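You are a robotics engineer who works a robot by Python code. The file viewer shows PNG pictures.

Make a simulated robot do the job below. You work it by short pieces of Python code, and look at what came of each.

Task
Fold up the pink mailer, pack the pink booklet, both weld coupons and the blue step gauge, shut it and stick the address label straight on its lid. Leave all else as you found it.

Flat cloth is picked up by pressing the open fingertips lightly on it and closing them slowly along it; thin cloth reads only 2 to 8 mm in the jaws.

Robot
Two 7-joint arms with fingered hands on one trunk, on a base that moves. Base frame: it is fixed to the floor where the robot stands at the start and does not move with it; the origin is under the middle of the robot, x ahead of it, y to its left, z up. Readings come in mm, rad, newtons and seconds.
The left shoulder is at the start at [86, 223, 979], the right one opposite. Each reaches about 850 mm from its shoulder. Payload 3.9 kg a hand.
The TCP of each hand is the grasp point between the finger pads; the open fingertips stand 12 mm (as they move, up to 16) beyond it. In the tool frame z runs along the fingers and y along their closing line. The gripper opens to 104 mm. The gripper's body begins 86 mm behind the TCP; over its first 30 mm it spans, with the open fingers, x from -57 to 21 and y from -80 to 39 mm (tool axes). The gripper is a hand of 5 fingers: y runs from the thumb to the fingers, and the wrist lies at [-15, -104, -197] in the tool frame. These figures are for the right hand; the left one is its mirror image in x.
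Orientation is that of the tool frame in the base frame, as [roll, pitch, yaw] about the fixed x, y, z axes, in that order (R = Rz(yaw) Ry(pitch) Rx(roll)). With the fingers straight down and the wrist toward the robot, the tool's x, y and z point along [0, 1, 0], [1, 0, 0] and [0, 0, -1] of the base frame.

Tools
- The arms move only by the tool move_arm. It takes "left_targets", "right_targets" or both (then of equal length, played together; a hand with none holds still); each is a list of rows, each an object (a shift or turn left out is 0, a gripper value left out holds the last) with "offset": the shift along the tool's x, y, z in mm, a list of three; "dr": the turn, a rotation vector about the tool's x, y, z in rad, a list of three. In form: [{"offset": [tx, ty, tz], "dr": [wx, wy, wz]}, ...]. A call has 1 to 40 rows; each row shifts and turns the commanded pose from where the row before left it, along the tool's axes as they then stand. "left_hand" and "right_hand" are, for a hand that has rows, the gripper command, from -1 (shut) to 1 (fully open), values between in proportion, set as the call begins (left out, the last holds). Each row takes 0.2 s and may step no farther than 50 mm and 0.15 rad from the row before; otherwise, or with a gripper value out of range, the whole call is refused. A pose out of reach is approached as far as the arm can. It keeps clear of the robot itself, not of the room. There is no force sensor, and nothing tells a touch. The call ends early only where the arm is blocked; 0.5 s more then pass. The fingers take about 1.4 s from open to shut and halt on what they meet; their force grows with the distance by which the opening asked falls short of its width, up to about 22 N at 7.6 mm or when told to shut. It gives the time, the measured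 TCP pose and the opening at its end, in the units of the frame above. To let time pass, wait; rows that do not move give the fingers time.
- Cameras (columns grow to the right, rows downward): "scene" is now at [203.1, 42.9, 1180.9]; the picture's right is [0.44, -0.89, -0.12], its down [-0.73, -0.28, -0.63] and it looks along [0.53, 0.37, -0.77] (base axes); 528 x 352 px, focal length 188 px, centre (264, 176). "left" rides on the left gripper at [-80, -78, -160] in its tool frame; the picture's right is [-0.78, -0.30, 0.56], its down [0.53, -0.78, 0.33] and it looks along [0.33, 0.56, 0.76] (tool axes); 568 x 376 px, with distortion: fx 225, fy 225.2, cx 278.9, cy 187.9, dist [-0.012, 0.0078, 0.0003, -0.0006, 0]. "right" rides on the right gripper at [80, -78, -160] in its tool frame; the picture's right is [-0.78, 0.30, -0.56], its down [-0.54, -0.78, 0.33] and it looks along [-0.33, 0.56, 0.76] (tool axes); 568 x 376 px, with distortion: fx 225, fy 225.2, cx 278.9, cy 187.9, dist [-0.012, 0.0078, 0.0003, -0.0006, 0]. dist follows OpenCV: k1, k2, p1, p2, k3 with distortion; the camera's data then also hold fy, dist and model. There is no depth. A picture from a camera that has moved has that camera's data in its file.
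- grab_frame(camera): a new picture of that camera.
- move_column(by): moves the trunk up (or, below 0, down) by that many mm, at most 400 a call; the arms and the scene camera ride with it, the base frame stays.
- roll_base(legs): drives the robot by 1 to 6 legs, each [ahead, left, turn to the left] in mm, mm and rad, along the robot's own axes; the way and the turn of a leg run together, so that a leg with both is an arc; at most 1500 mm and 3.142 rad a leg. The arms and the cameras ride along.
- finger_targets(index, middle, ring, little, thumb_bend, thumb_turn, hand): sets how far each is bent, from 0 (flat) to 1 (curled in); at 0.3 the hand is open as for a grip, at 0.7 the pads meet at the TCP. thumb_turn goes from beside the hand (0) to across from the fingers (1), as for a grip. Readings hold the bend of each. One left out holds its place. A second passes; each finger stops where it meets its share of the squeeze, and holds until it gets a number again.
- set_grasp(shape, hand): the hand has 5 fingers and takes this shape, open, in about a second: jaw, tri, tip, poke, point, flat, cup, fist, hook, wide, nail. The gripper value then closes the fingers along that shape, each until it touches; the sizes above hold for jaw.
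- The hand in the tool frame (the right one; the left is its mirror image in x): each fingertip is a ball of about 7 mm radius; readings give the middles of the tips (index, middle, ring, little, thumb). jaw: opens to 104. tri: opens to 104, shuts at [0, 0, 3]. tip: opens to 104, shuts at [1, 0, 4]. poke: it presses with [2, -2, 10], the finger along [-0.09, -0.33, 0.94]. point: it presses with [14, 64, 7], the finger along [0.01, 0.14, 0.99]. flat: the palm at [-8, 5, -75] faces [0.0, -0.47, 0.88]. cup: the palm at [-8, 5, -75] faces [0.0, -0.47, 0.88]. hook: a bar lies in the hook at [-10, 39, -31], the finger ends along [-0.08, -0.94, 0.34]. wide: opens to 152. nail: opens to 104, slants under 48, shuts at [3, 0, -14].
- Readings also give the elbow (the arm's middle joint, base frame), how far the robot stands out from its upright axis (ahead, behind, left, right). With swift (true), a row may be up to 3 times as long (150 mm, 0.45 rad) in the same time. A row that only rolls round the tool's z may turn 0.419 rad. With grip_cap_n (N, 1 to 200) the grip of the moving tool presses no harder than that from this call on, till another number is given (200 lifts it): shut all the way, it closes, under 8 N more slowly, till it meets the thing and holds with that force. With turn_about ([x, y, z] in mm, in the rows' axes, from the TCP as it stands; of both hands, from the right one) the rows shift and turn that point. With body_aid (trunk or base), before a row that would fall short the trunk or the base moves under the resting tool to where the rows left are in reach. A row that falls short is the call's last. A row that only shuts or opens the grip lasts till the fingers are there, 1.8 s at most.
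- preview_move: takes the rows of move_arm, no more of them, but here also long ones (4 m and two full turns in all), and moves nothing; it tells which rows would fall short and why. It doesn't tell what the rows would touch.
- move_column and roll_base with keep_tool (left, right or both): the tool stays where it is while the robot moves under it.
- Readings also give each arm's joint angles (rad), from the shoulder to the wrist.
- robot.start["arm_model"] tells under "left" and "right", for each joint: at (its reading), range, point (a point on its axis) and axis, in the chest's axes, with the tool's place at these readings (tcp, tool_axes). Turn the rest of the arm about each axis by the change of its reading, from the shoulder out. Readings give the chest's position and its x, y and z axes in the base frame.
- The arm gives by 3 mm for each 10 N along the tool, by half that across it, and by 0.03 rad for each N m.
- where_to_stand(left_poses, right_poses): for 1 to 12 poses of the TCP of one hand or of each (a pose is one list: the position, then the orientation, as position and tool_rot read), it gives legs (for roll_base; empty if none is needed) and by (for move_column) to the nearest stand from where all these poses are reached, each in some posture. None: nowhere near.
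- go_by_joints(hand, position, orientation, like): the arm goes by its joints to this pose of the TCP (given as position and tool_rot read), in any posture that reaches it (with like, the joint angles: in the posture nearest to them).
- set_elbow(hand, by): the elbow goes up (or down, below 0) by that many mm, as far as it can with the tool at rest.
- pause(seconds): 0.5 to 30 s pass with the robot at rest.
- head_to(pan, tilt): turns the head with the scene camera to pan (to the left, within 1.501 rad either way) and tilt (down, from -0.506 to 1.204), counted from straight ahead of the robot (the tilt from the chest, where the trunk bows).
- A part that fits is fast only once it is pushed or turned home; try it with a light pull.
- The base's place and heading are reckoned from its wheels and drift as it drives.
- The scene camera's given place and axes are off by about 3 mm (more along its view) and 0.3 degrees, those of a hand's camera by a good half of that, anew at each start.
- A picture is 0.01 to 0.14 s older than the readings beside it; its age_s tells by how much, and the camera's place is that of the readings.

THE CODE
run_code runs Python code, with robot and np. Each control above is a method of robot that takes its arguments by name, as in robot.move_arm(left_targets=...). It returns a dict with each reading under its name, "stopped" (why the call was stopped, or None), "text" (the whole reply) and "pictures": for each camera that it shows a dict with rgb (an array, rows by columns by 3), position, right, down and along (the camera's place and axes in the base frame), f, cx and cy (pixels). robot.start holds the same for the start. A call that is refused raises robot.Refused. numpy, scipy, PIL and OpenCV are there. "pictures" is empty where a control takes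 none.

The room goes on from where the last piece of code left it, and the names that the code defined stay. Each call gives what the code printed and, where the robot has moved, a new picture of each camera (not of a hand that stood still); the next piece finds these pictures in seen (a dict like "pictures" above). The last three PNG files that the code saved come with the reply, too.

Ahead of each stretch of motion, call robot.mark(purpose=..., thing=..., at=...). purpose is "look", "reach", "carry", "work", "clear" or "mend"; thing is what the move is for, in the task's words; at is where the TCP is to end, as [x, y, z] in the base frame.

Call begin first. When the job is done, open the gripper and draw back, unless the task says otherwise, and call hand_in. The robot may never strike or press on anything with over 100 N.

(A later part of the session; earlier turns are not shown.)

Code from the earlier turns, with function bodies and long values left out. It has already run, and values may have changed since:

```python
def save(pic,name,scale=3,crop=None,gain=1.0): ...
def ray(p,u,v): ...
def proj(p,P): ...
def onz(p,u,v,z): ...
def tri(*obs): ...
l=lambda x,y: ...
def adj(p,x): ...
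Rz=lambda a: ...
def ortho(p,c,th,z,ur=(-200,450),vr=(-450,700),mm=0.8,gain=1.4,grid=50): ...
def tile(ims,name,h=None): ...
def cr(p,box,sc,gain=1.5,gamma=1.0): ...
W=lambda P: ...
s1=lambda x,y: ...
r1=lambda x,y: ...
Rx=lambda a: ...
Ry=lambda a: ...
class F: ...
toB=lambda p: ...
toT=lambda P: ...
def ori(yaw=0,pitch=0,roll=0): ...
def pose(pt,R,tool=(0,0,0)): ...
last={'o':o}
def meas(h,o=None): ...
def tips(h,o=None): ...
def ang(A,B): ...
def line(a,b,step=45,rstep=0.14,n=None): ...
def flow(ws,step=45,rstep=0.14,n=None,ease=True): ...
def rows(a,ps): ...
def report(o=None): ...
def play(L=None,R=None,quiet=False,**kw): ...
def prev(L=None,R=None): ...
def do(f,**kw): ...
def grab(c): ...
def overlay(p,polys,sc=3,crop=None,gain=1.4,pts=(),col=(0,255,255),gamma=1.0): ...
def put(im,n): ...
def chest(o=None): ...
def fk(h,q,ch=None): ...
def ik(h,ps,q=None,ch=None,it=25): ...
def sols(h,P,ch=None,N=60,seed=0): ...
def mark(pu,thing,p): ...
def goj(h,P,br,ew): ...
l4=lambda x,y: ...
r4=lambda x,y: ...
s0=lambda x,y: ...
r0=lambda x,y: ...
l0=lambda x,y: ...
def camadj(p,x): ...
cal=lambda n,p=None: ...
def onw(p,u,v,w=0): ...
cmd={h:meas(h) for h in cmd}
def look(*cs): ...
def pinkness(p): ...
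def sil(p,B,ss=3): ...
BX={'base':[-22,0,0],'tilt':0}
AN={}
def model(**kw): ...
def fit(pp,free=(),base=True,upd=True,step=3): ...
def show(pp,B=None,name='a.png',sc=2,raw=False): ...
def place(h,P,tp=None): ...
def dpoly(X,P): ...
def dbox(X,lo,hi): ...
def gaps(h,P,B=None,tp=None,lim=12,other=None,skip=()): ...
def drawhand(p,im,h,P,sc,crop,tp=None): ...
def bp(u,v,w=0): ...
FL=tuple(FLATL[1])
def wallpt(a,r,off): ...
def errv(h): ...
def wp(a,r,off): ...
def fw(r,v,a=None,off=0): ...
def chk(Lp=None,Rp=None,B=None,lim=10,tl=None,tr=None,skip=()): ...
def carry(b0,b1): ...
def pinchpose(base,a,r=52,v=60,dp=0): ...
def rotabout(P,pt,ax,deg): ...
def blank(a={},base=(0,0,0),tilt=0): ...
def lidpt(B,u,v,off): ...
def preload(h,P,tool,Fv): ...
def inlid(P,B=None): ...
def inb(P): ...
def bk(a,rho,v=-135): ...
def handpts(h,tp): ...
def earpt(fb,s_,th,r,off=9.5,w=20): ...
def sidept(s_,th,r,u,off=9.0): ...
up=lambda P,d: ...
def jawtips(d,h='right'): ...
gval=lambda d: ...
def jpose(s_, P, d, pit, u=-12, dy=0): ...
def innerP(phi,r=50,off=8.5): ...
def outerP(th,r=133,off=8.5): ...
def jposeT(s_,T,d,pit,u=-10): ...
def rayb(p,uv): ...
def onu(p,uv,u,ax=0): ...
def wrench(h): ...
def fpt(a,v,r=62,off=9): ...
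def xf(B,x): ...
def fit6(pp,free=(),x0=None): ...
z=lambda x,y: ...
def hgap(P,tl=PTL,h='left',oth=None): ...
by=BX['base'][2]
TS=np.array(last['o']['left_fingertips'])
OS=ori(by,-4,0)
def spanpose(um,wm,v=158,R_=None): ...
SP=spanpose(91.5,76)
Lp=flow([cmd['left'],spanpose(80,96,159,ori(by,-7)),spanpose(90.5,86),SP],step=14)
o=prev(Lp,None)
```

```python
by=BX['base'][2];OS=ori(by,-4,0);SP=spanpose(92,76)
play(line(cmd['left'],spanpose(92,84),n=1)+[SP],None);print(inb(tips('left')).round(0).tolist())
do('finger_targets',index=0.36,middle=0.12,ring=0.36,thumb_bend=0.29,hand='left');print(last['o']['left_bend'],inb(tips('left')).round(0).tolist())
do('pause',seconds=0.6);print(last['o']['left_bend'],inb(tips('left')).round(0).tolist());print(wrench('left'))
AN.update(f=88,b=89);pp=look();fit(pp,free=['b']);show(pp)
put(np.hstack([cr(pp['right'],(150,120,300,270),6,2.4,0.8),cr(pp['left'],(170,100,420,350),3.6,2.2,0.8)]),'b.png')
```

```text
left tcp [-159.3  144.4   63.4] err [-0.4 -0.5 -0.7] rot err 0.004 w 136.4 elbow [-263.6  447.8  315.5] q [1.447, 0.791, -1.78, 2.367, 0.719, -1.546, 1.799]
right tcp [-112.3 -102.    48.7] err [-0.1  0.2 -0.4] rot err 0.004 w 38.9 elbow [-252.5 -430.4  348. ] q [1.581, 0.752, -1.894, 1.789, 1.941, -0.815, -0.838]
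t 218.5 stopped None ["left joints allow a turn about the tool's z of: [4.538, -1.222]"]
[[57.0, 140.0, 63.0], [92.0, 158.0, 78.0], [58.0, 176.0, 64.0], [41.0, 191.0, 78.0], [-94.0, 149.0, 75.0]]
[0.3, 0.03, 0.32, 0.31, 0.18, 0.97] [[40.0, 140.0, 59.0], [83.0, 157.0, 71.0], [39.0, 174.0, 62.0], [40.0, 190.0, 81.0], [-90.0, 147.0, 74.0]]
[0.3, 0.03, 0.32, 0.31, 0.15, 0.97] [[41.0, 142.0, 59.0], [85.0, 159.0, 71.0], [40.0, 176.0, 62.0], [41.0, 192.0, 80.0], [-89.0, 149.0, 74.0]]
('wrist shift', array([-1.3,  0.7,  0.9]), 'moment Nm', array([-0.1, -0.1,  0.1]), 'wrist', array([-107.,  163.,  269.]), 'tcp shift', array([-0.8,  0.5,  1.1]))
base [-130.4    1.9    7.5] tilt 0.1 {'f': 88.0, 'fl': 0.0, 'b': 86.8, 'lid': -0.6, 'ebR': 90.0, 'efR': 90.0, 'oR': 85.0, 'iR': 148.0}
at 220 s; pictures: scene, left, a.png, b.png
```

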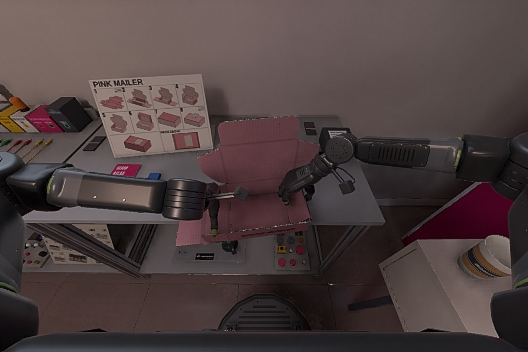

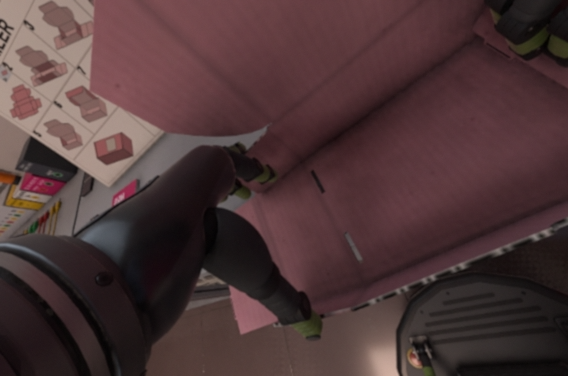

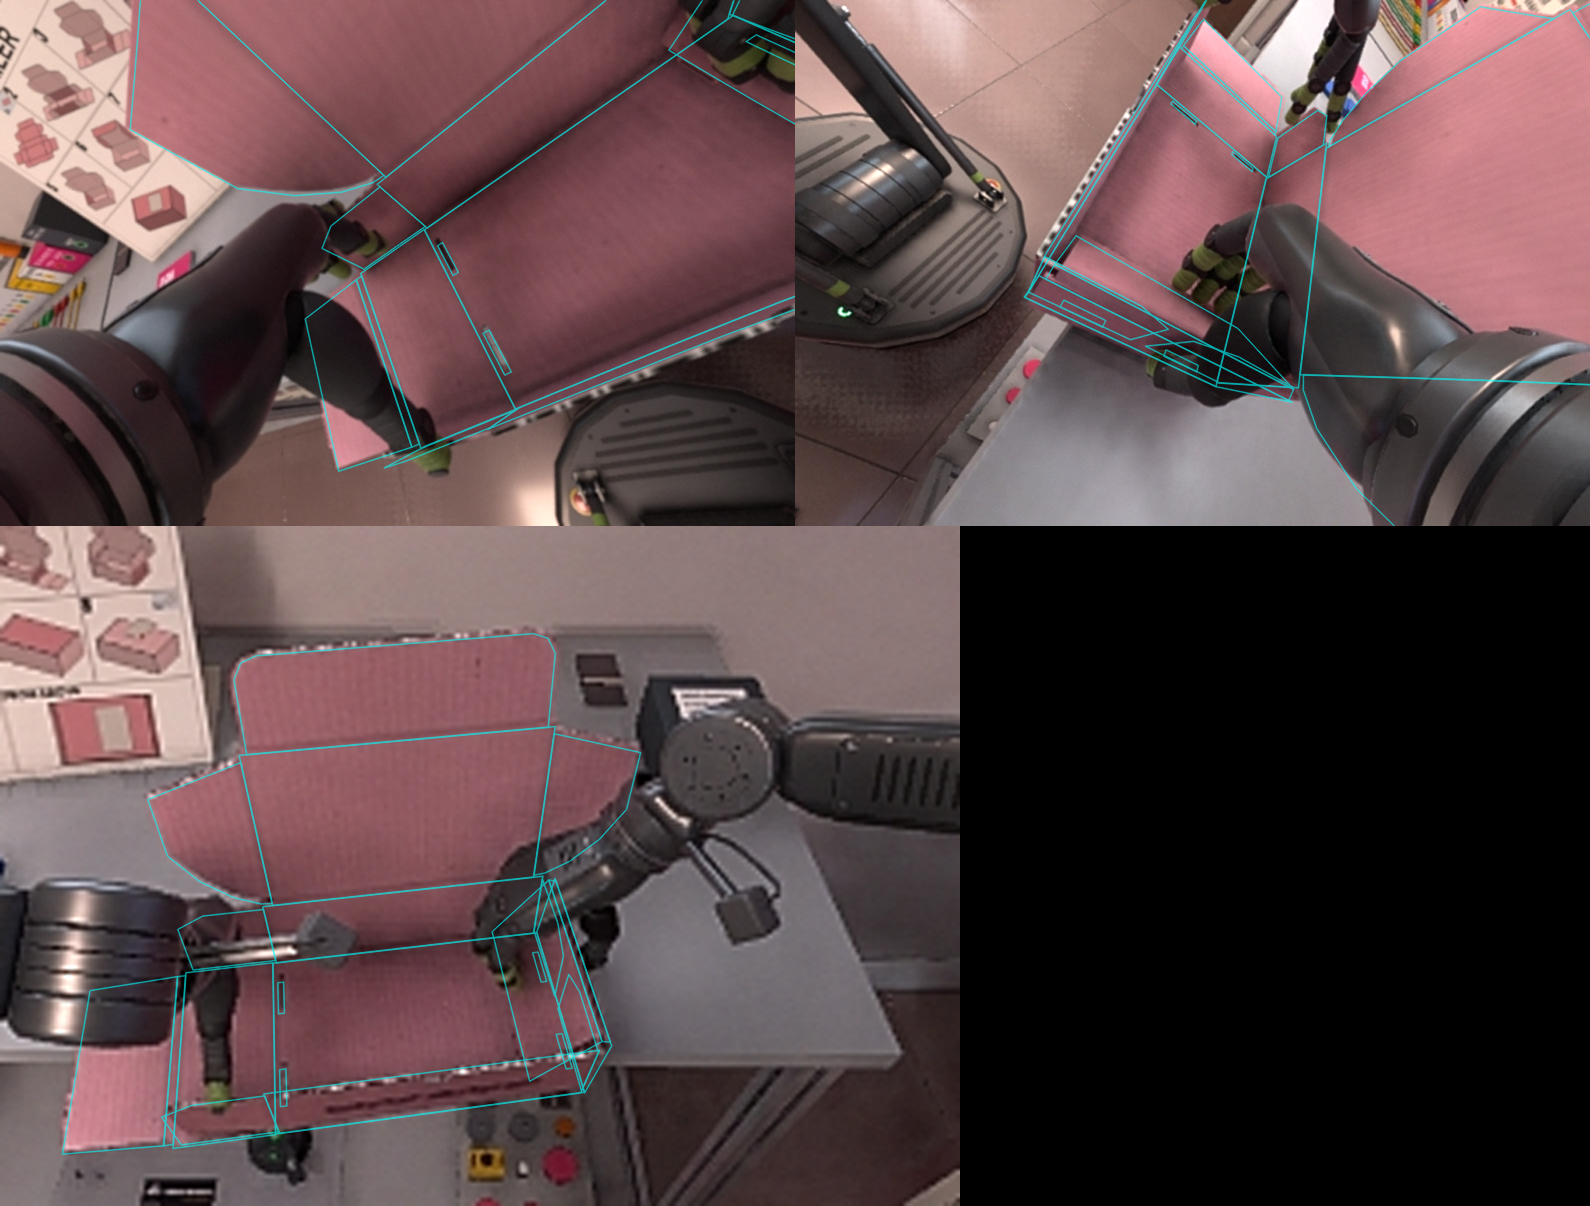

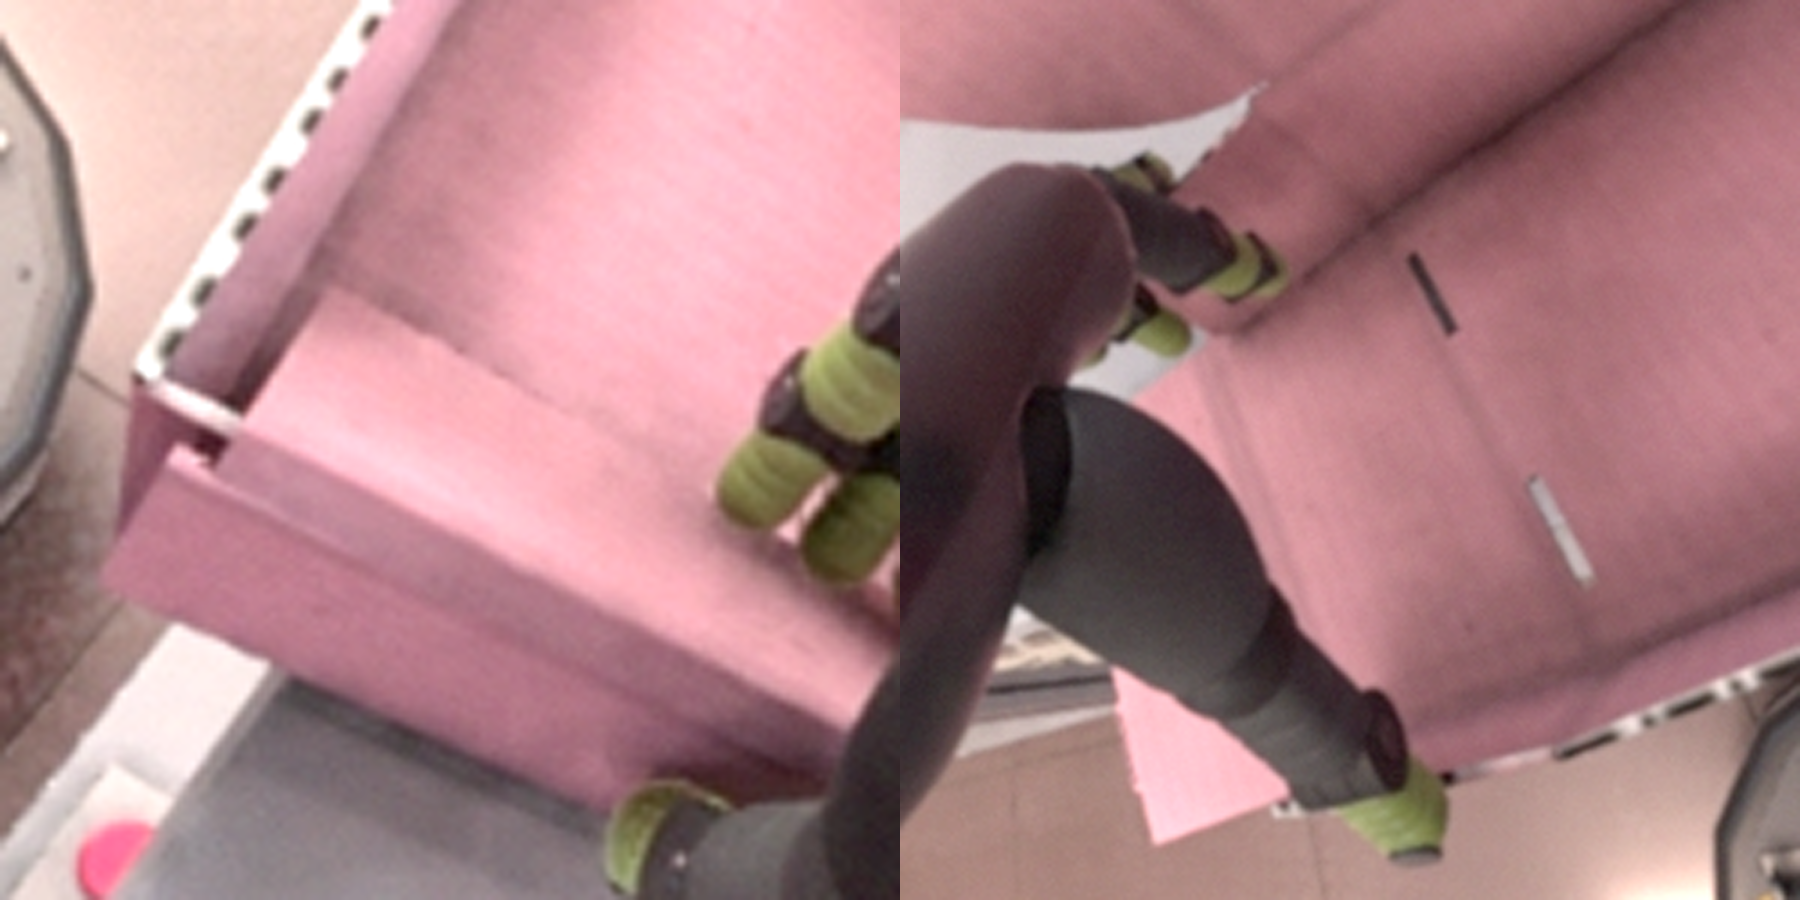

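```python
AN.update(f=84);B6,x6=fit6(pp,['b','f']);show(pp,B6)
```

```text
shift [ 2.7 -0.   1. ] rot [-0.  -0.8  0. ] {'b': np.float64(86.6), 'f': np.float64(86.6)} cost 33780 29955
at 220 s; pictures: a.png
```

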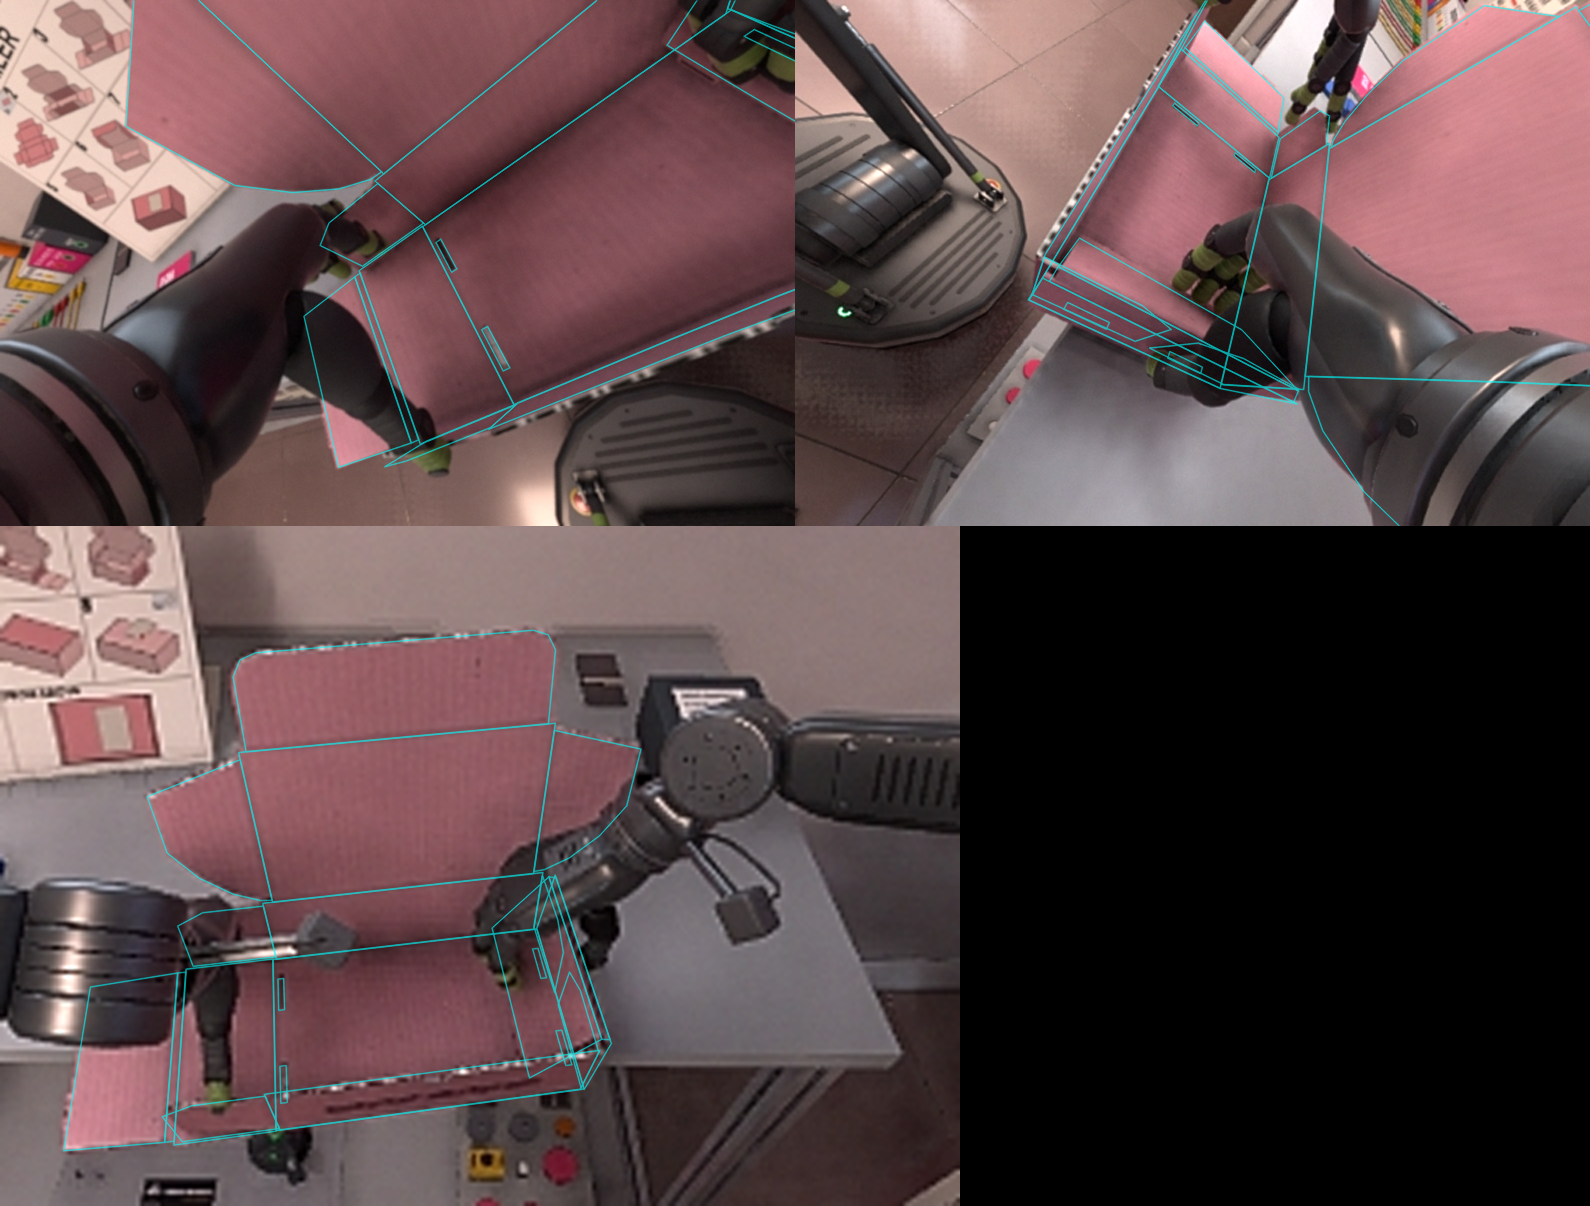

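```python
BX['base']=[-127.7,1.9,7.5]
play([up(cmd['left'],-3)],None,grip_cap_n=24,quiet=True);print(last['o']['left_bend'],inb(tips('left')).round(0).tolist())
do('finger_targets',middle=0.14,thumb_bend=0.33,hand='left');print(last['o']['left_bend'],inb(tips('left')).round(0).tolist());print(wrench('left'))
AN.update(f=88,b=89);pp=look();B6,x6=fit6(pp,['b']);show(pp,B6)
put(np.hstack([cr(pp['right'],(150,120,300,270),6,2.4,0.8),cr(pp['left'],(170,100,420,350),3.6,2.2,0.8)]),'b.png')
```

```text
[0.31, 0.03, 0.36, 0.31, 0.1, 0.97] [[46.0, 139.0, 57.0], [90.0, 157.0, 70.0], [40.0, 173.0, 60.0], [45.0, 189.0, 78.0], [-85.0, 145.0, 74.0]]
[0.36, 0.03, 0.36, 0.31, 0.15, 0.97] [[35.0, 140.0, 57.0], [87.0, 157.0, 71.0], [37.0, 174.0, 61.0], [43.0, 190.0, 78.0], [-86.0, 145.0, 72.0]]
('wrist shift', array([-2.3,  0.4,  2.9]), 'moment Nm', array([-0.1, -0. ,  0.1]), 'wrist', array([-105.,  161.,  268.]), 'tcp shift', array([-2.2, -0.1,  2.9]))
shift [ 1.  -0.2  4.7] rot [-0.2 -1.2  0.1] {'b': np.float64(89.8)} cost 32430 29724
at 222 s; pictures: scene, left, a.png, b.png
```

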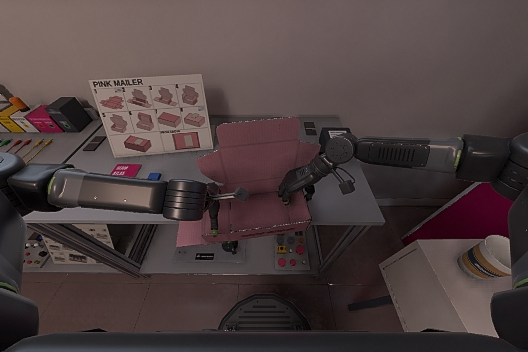

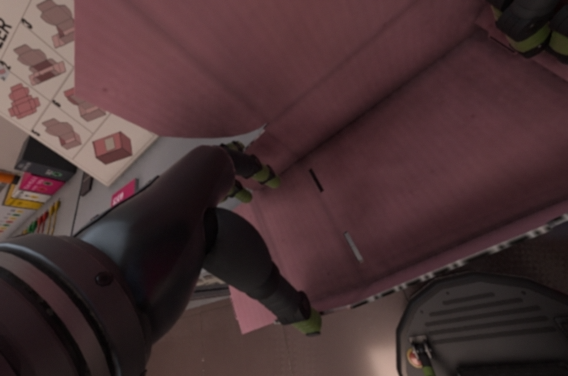

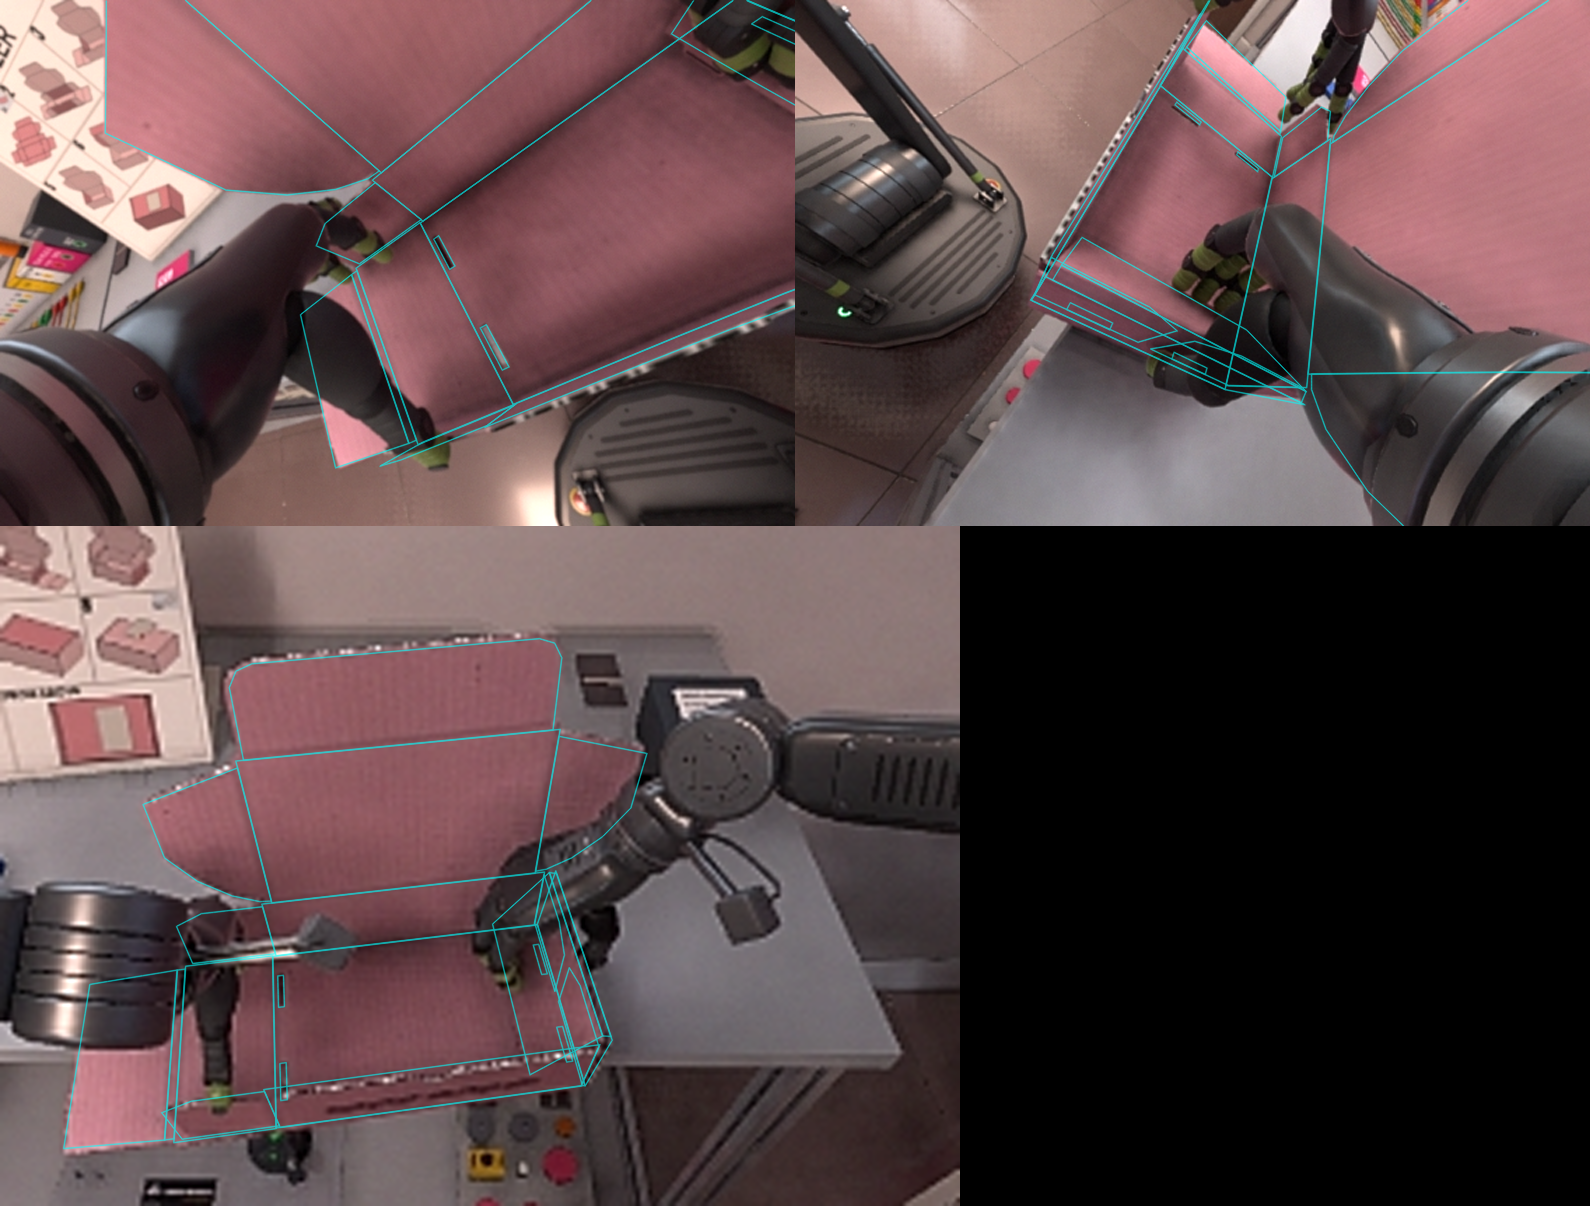

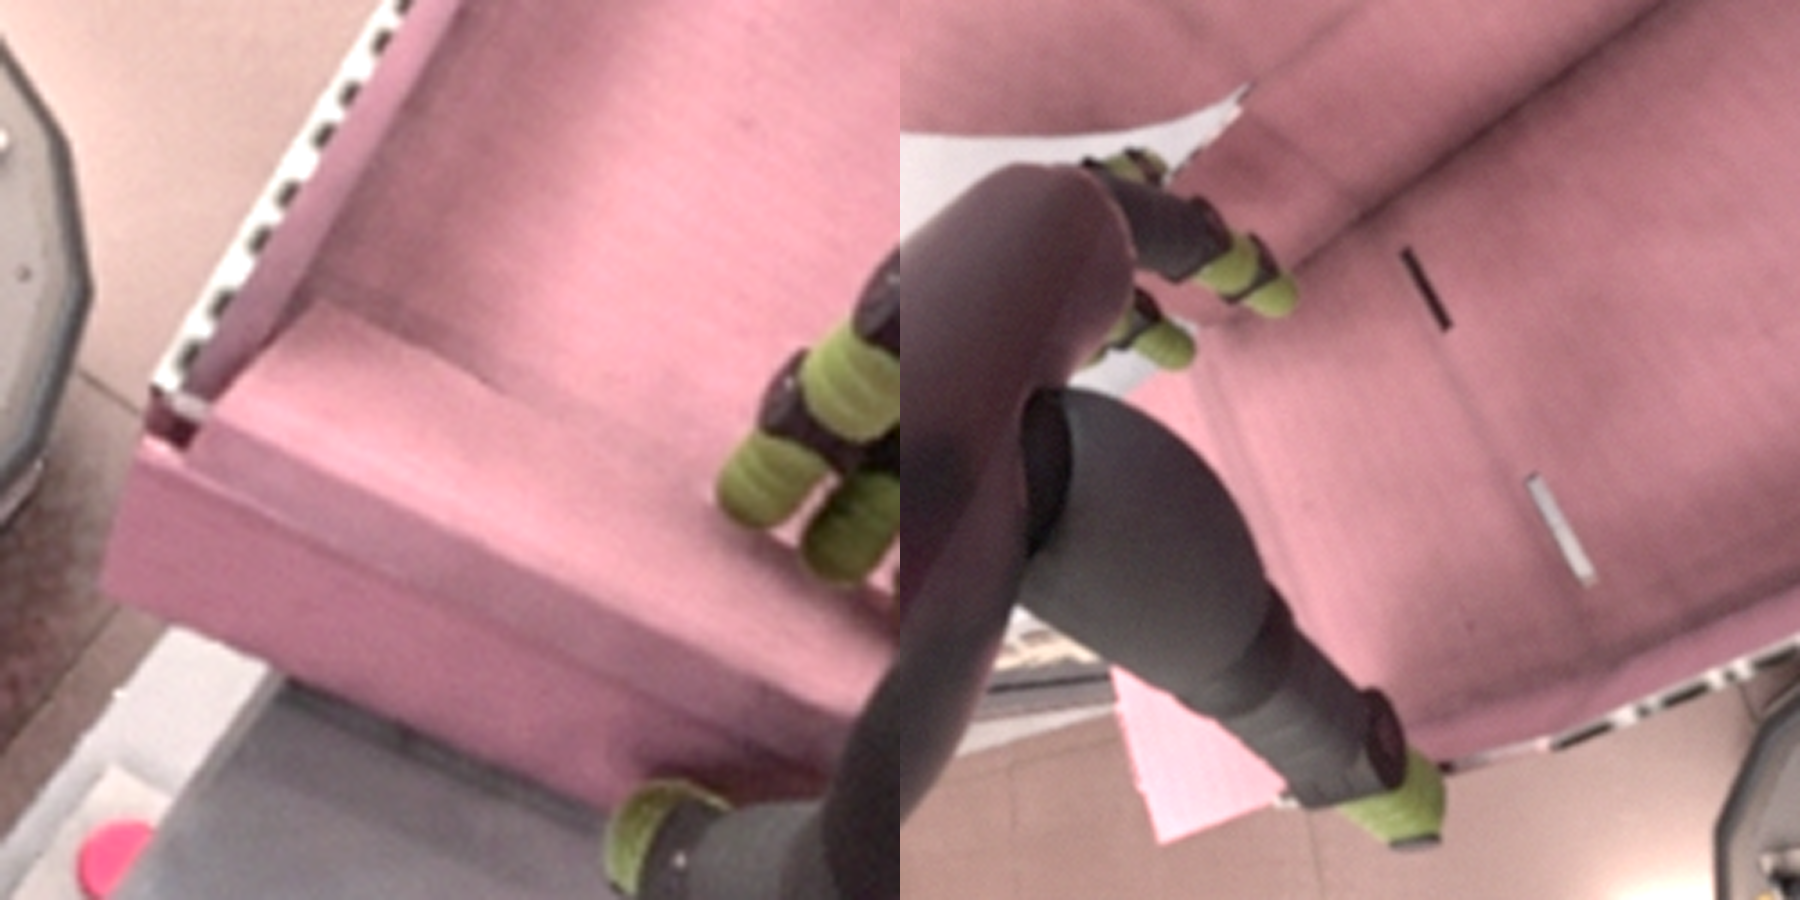

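```python
print(inb(tips('right')).round(0).tolist());UJ=-3
Rc=[jposeT(-1,(-11,w),d,p,UJ) for w,d,p in((46,52,-4),(44,48,-4),(42,44,-4),(39,39,-4),(36,34,-4),(33,30,-4))]+[jposeT(-1,(-9.5,w),d,-4,UJ) for w,d in((31,26),(29,24))]
print(inb(cmd['right'][0]).round(0),[inb(P[0]).round(0).tolist() for P in Rc])
o=prev(None,Rc)
if 'short' not in o['text']:
    mark('work','pink mailer: right inner panel',Rc[-1])
    play(None,Rc,right_hand=-1,grip_cap_n=14,quiet=True);w0=99
    for i in range(5):
        T_=tips('right');d=np.linalg.norm(T_[0]-T_[4]);print(round(d,1),last['o']['right_bend'],inb(T_).round(0)[[0,1,4]].tolist())
        if d<25 or w0-d<0.7: break
        w0=d;do('pause',seconds=0.6)
    report();AN.update(oR=90,iR=180,b=90,f=89);pp=look();B6,x6=fit6(pp,['b']);show(pp,B6);print(wrench('right'))
    put(np.hstack([cr(pp['right'],(150,120,300,270),6,2.4,0.8),cr(pp['left'],(418,0,568,150),6,2.6,0.7)]),'b.png')
```

```text
[[-3.0, -77.0, 43.0], [14.0, -79.0, 42.0], [30.0, -79.0, 47.0], [47.0, -77.0, 58.0], [-0.0, -133.0, 48.0]]
[   2. -105.   49.] [[-3.0, -105.0, 48.0], [-3.0, -107.0, 46.0], [-3.0, -109.0, 44.0], [-3.0, -111.0, 42.0], [-3.0, -114.0, 39.0], [-3.0, -116.0, 36.0], [-3.0, -116.0, 34.0], [-3.0, -117.0, 32.0]]
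every row is in reach
right fingertips at the last pose, as now bent (base frame): [[414.0, 14.0, 908.0], [429.0, 22.0, 908.0], [443.0, 30.0, 912.0], [456.0, 41.0, 924.0], [446.0, -31.0, 912.0]]
20.3 [0.69, 0.66, 0.66, 0.66, 0.65, 1.0] [[-10.0, -107.0, 31.0], [9.0, -105.0, 31.0], [-4.0, -126.0, 33.0]]
left tcp [-161.5  144.5   63.9] err [-2.6 -0.4  2.8] rot err 0.004 w 107.9 elbow [-261.   444.4  315.9] q [1.445, 0.792, -1.778, 2.363, 0.724, -1.543, 1.794]
right tcp [-115.3 -115.4   33.2] err [ 0.1 -0.7  1.1] rot err 0.003 w 18.5 elbow [-257.9 -437.7  333.3] q [1.534, 0.778, -1.88, 1.77, 1.957, -0.84, -0.946]
t 224.1 stopped None ["right joints allow a turn about the tool's z of: [0.349, -2.618]"]
shift [-2.7  0.7  6.9] rot [-0.2 -0.7 -0.6] {'b': np.float64(89.8)} cost 32578 27994
('wrist shift', array([-0.1, -1.3,  0.8]), 'moment Nm', array([ 0.1, -0. ,  0. ]), 'wrist', array([  12., -209.,  237.]), 'tcp shift', array([ 0. , -0.7,  1.1]))
at 224 s; pictures: scene, right, a.png, b.png
```

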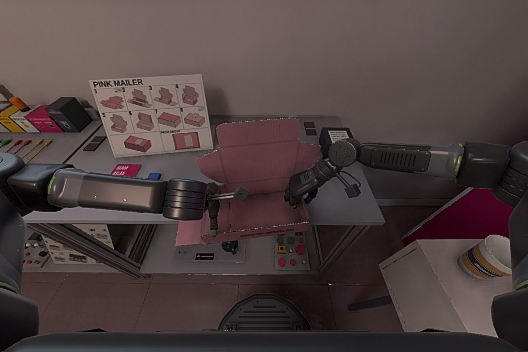

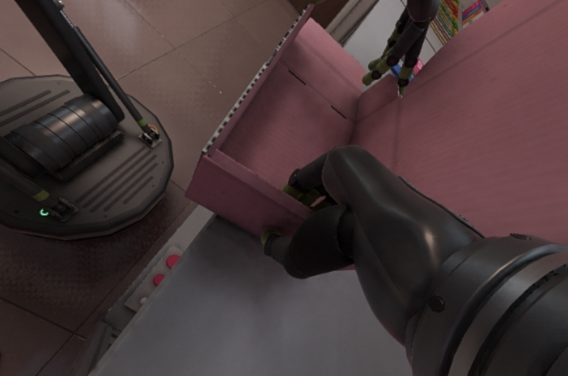

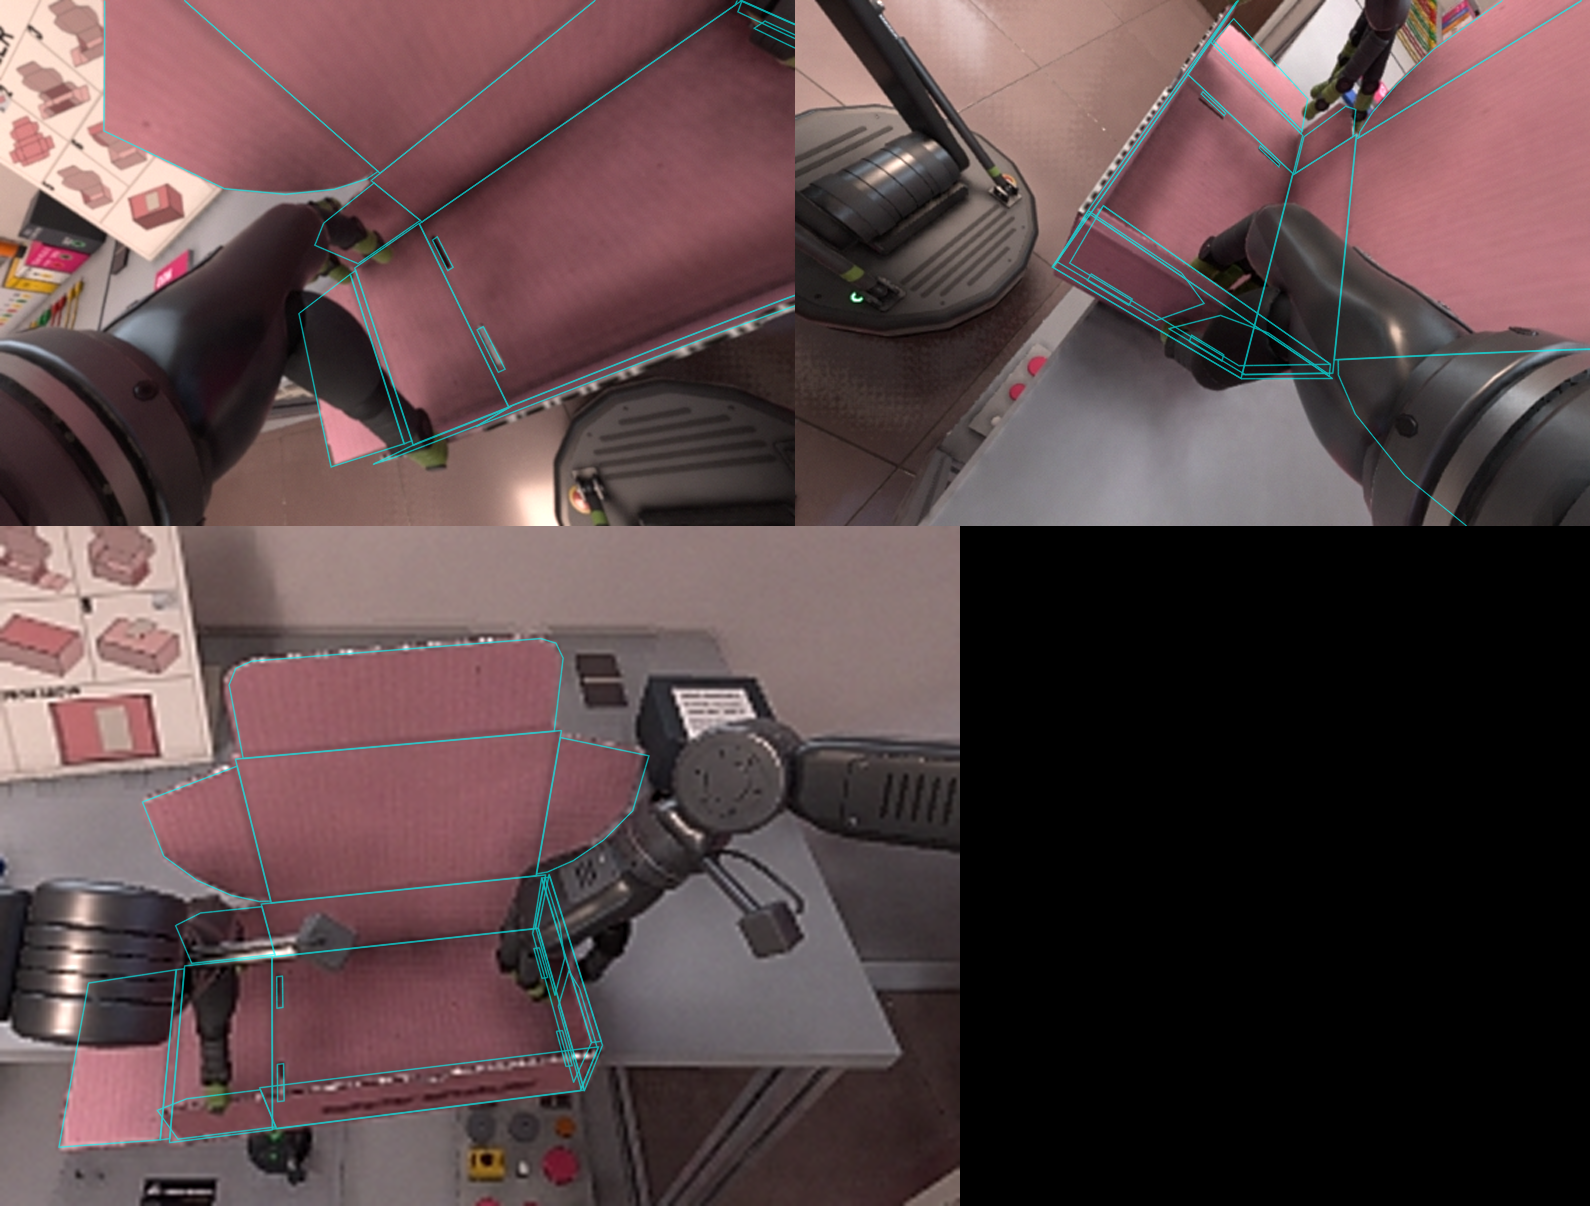

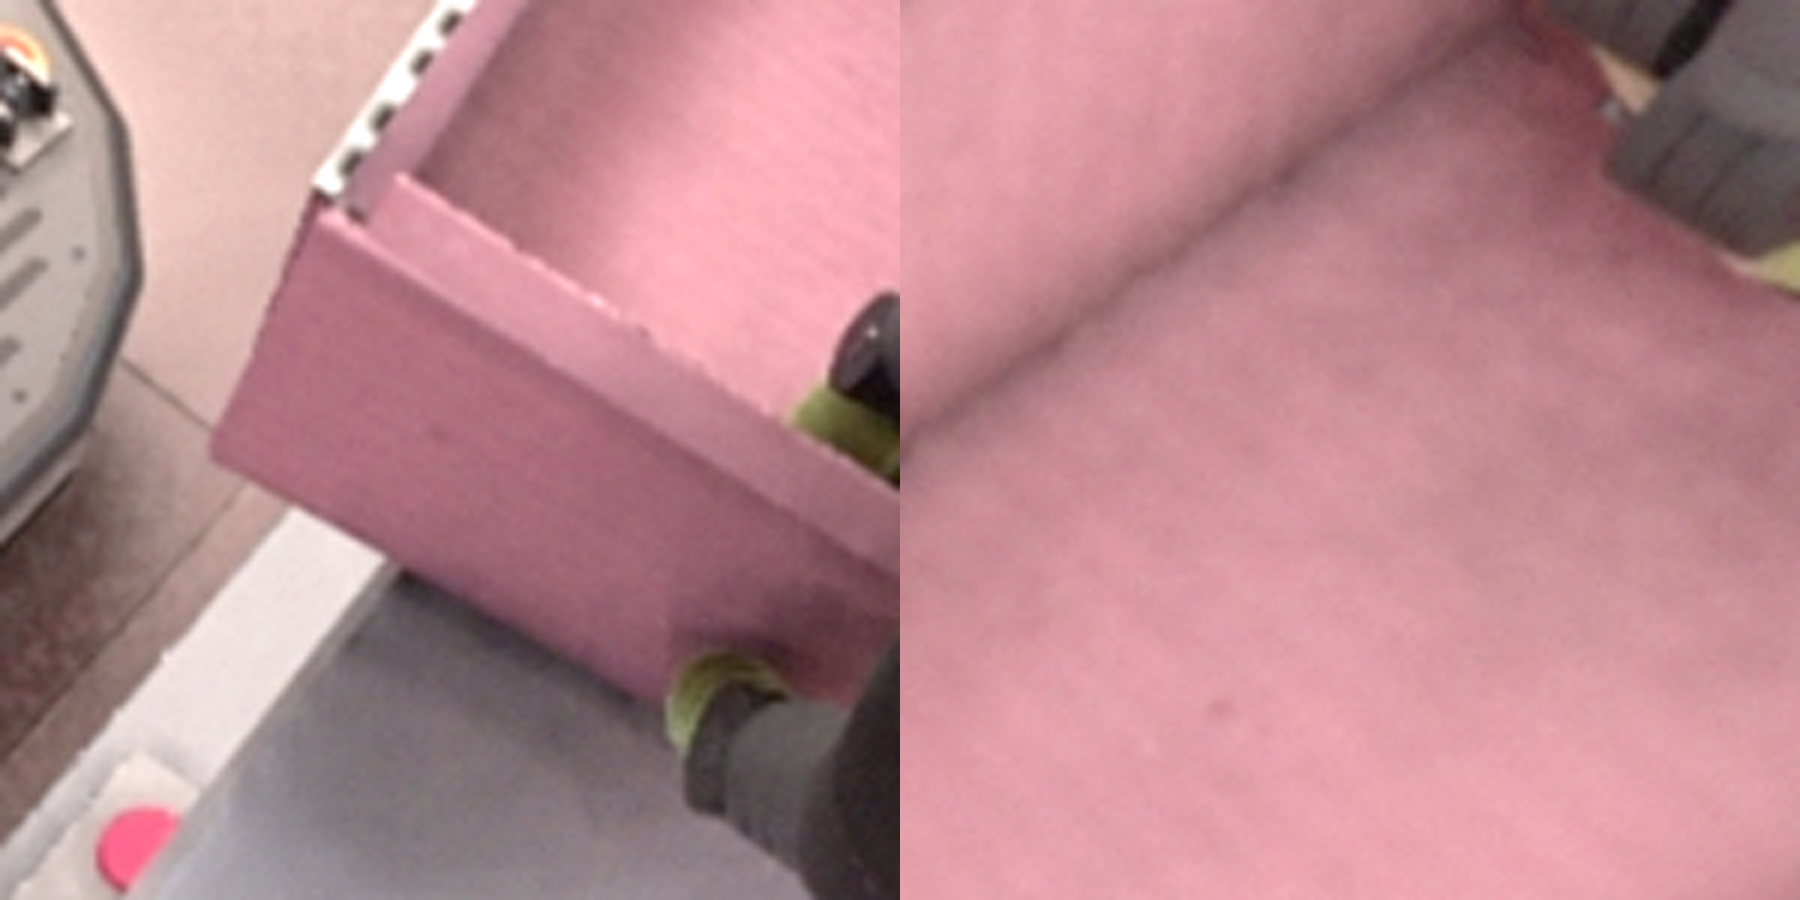

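```python
c=cmd['right']
play(None,[preload('right',c,(0,0,4),(0,0,9)),preload('right',up(c,-3),(0,0,4),(0,0,18))],grip_cap_n=200,quiet=True);print(inb(tips('right')).round(0)[[0,1,4]].tolist(),wrench('right'))
p1=look('right')
play(None,[up(c,-2),up(c,-2),up(c,-2)],right_hand=gval(52));print(last['o']['right_bend'],inb(tips('right')).round(0)[[0,1,4]].tolist())
pp=look();show(pp,B6)
put(np.hstack([cr(p1['right'],(170,120,320,270),4,2.4,0.8),cr(pp['right'],(170,120,320,270),4,2.4,0.8),cr(pp['scene'],(270,180,320,230),12,2.0,0.8)]),'b.png')
```

```text
[[-8.0, -110.0, 24.0], [9.0, -108.0, 25.0], [-2.0, -128.0, 30.0]] ('wrist shift', array([-1.3,  3.3,  7.7]), 'moment Nm', array([ 0.4, -0.4,  0.3]), 'wrist', array([  11., -204.,  236.]), 'tcp shift', array([0.6, 5.8, 8.6]))
left tcp [-158.8  145.1   61.5] err [0.1 0.3 0.4] rot err 0.003 w 97.6 elbow [-262.4  446.6  316.8] q [1.443, 0.791, -1.784, 2.365, 0.712, -1.545, 1.799]
right tcp [-115.3 -113.    27.7] err [ 0.1  1.8 -2.4] rot err 0.003 w 39.3 elbow [-257.2 -432.9  331.4] q [1.52, 0.77, -1.874, 1.761, 1.946, -0.838, -0.944]
t 226.2 stopped None ["right joints allow a turn about the tool's z of: [3.142, -2.618]"]
[0.53, 0.55, 0.56, 0.56, 0.55, 1.0] [[-9.0, -85.0, 22.0], [8.0, -88.0, 21.0], [-4.0, -143.0, 26.0]]
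at 226 s; pictures: scene, right, left, a.png, b.png
```

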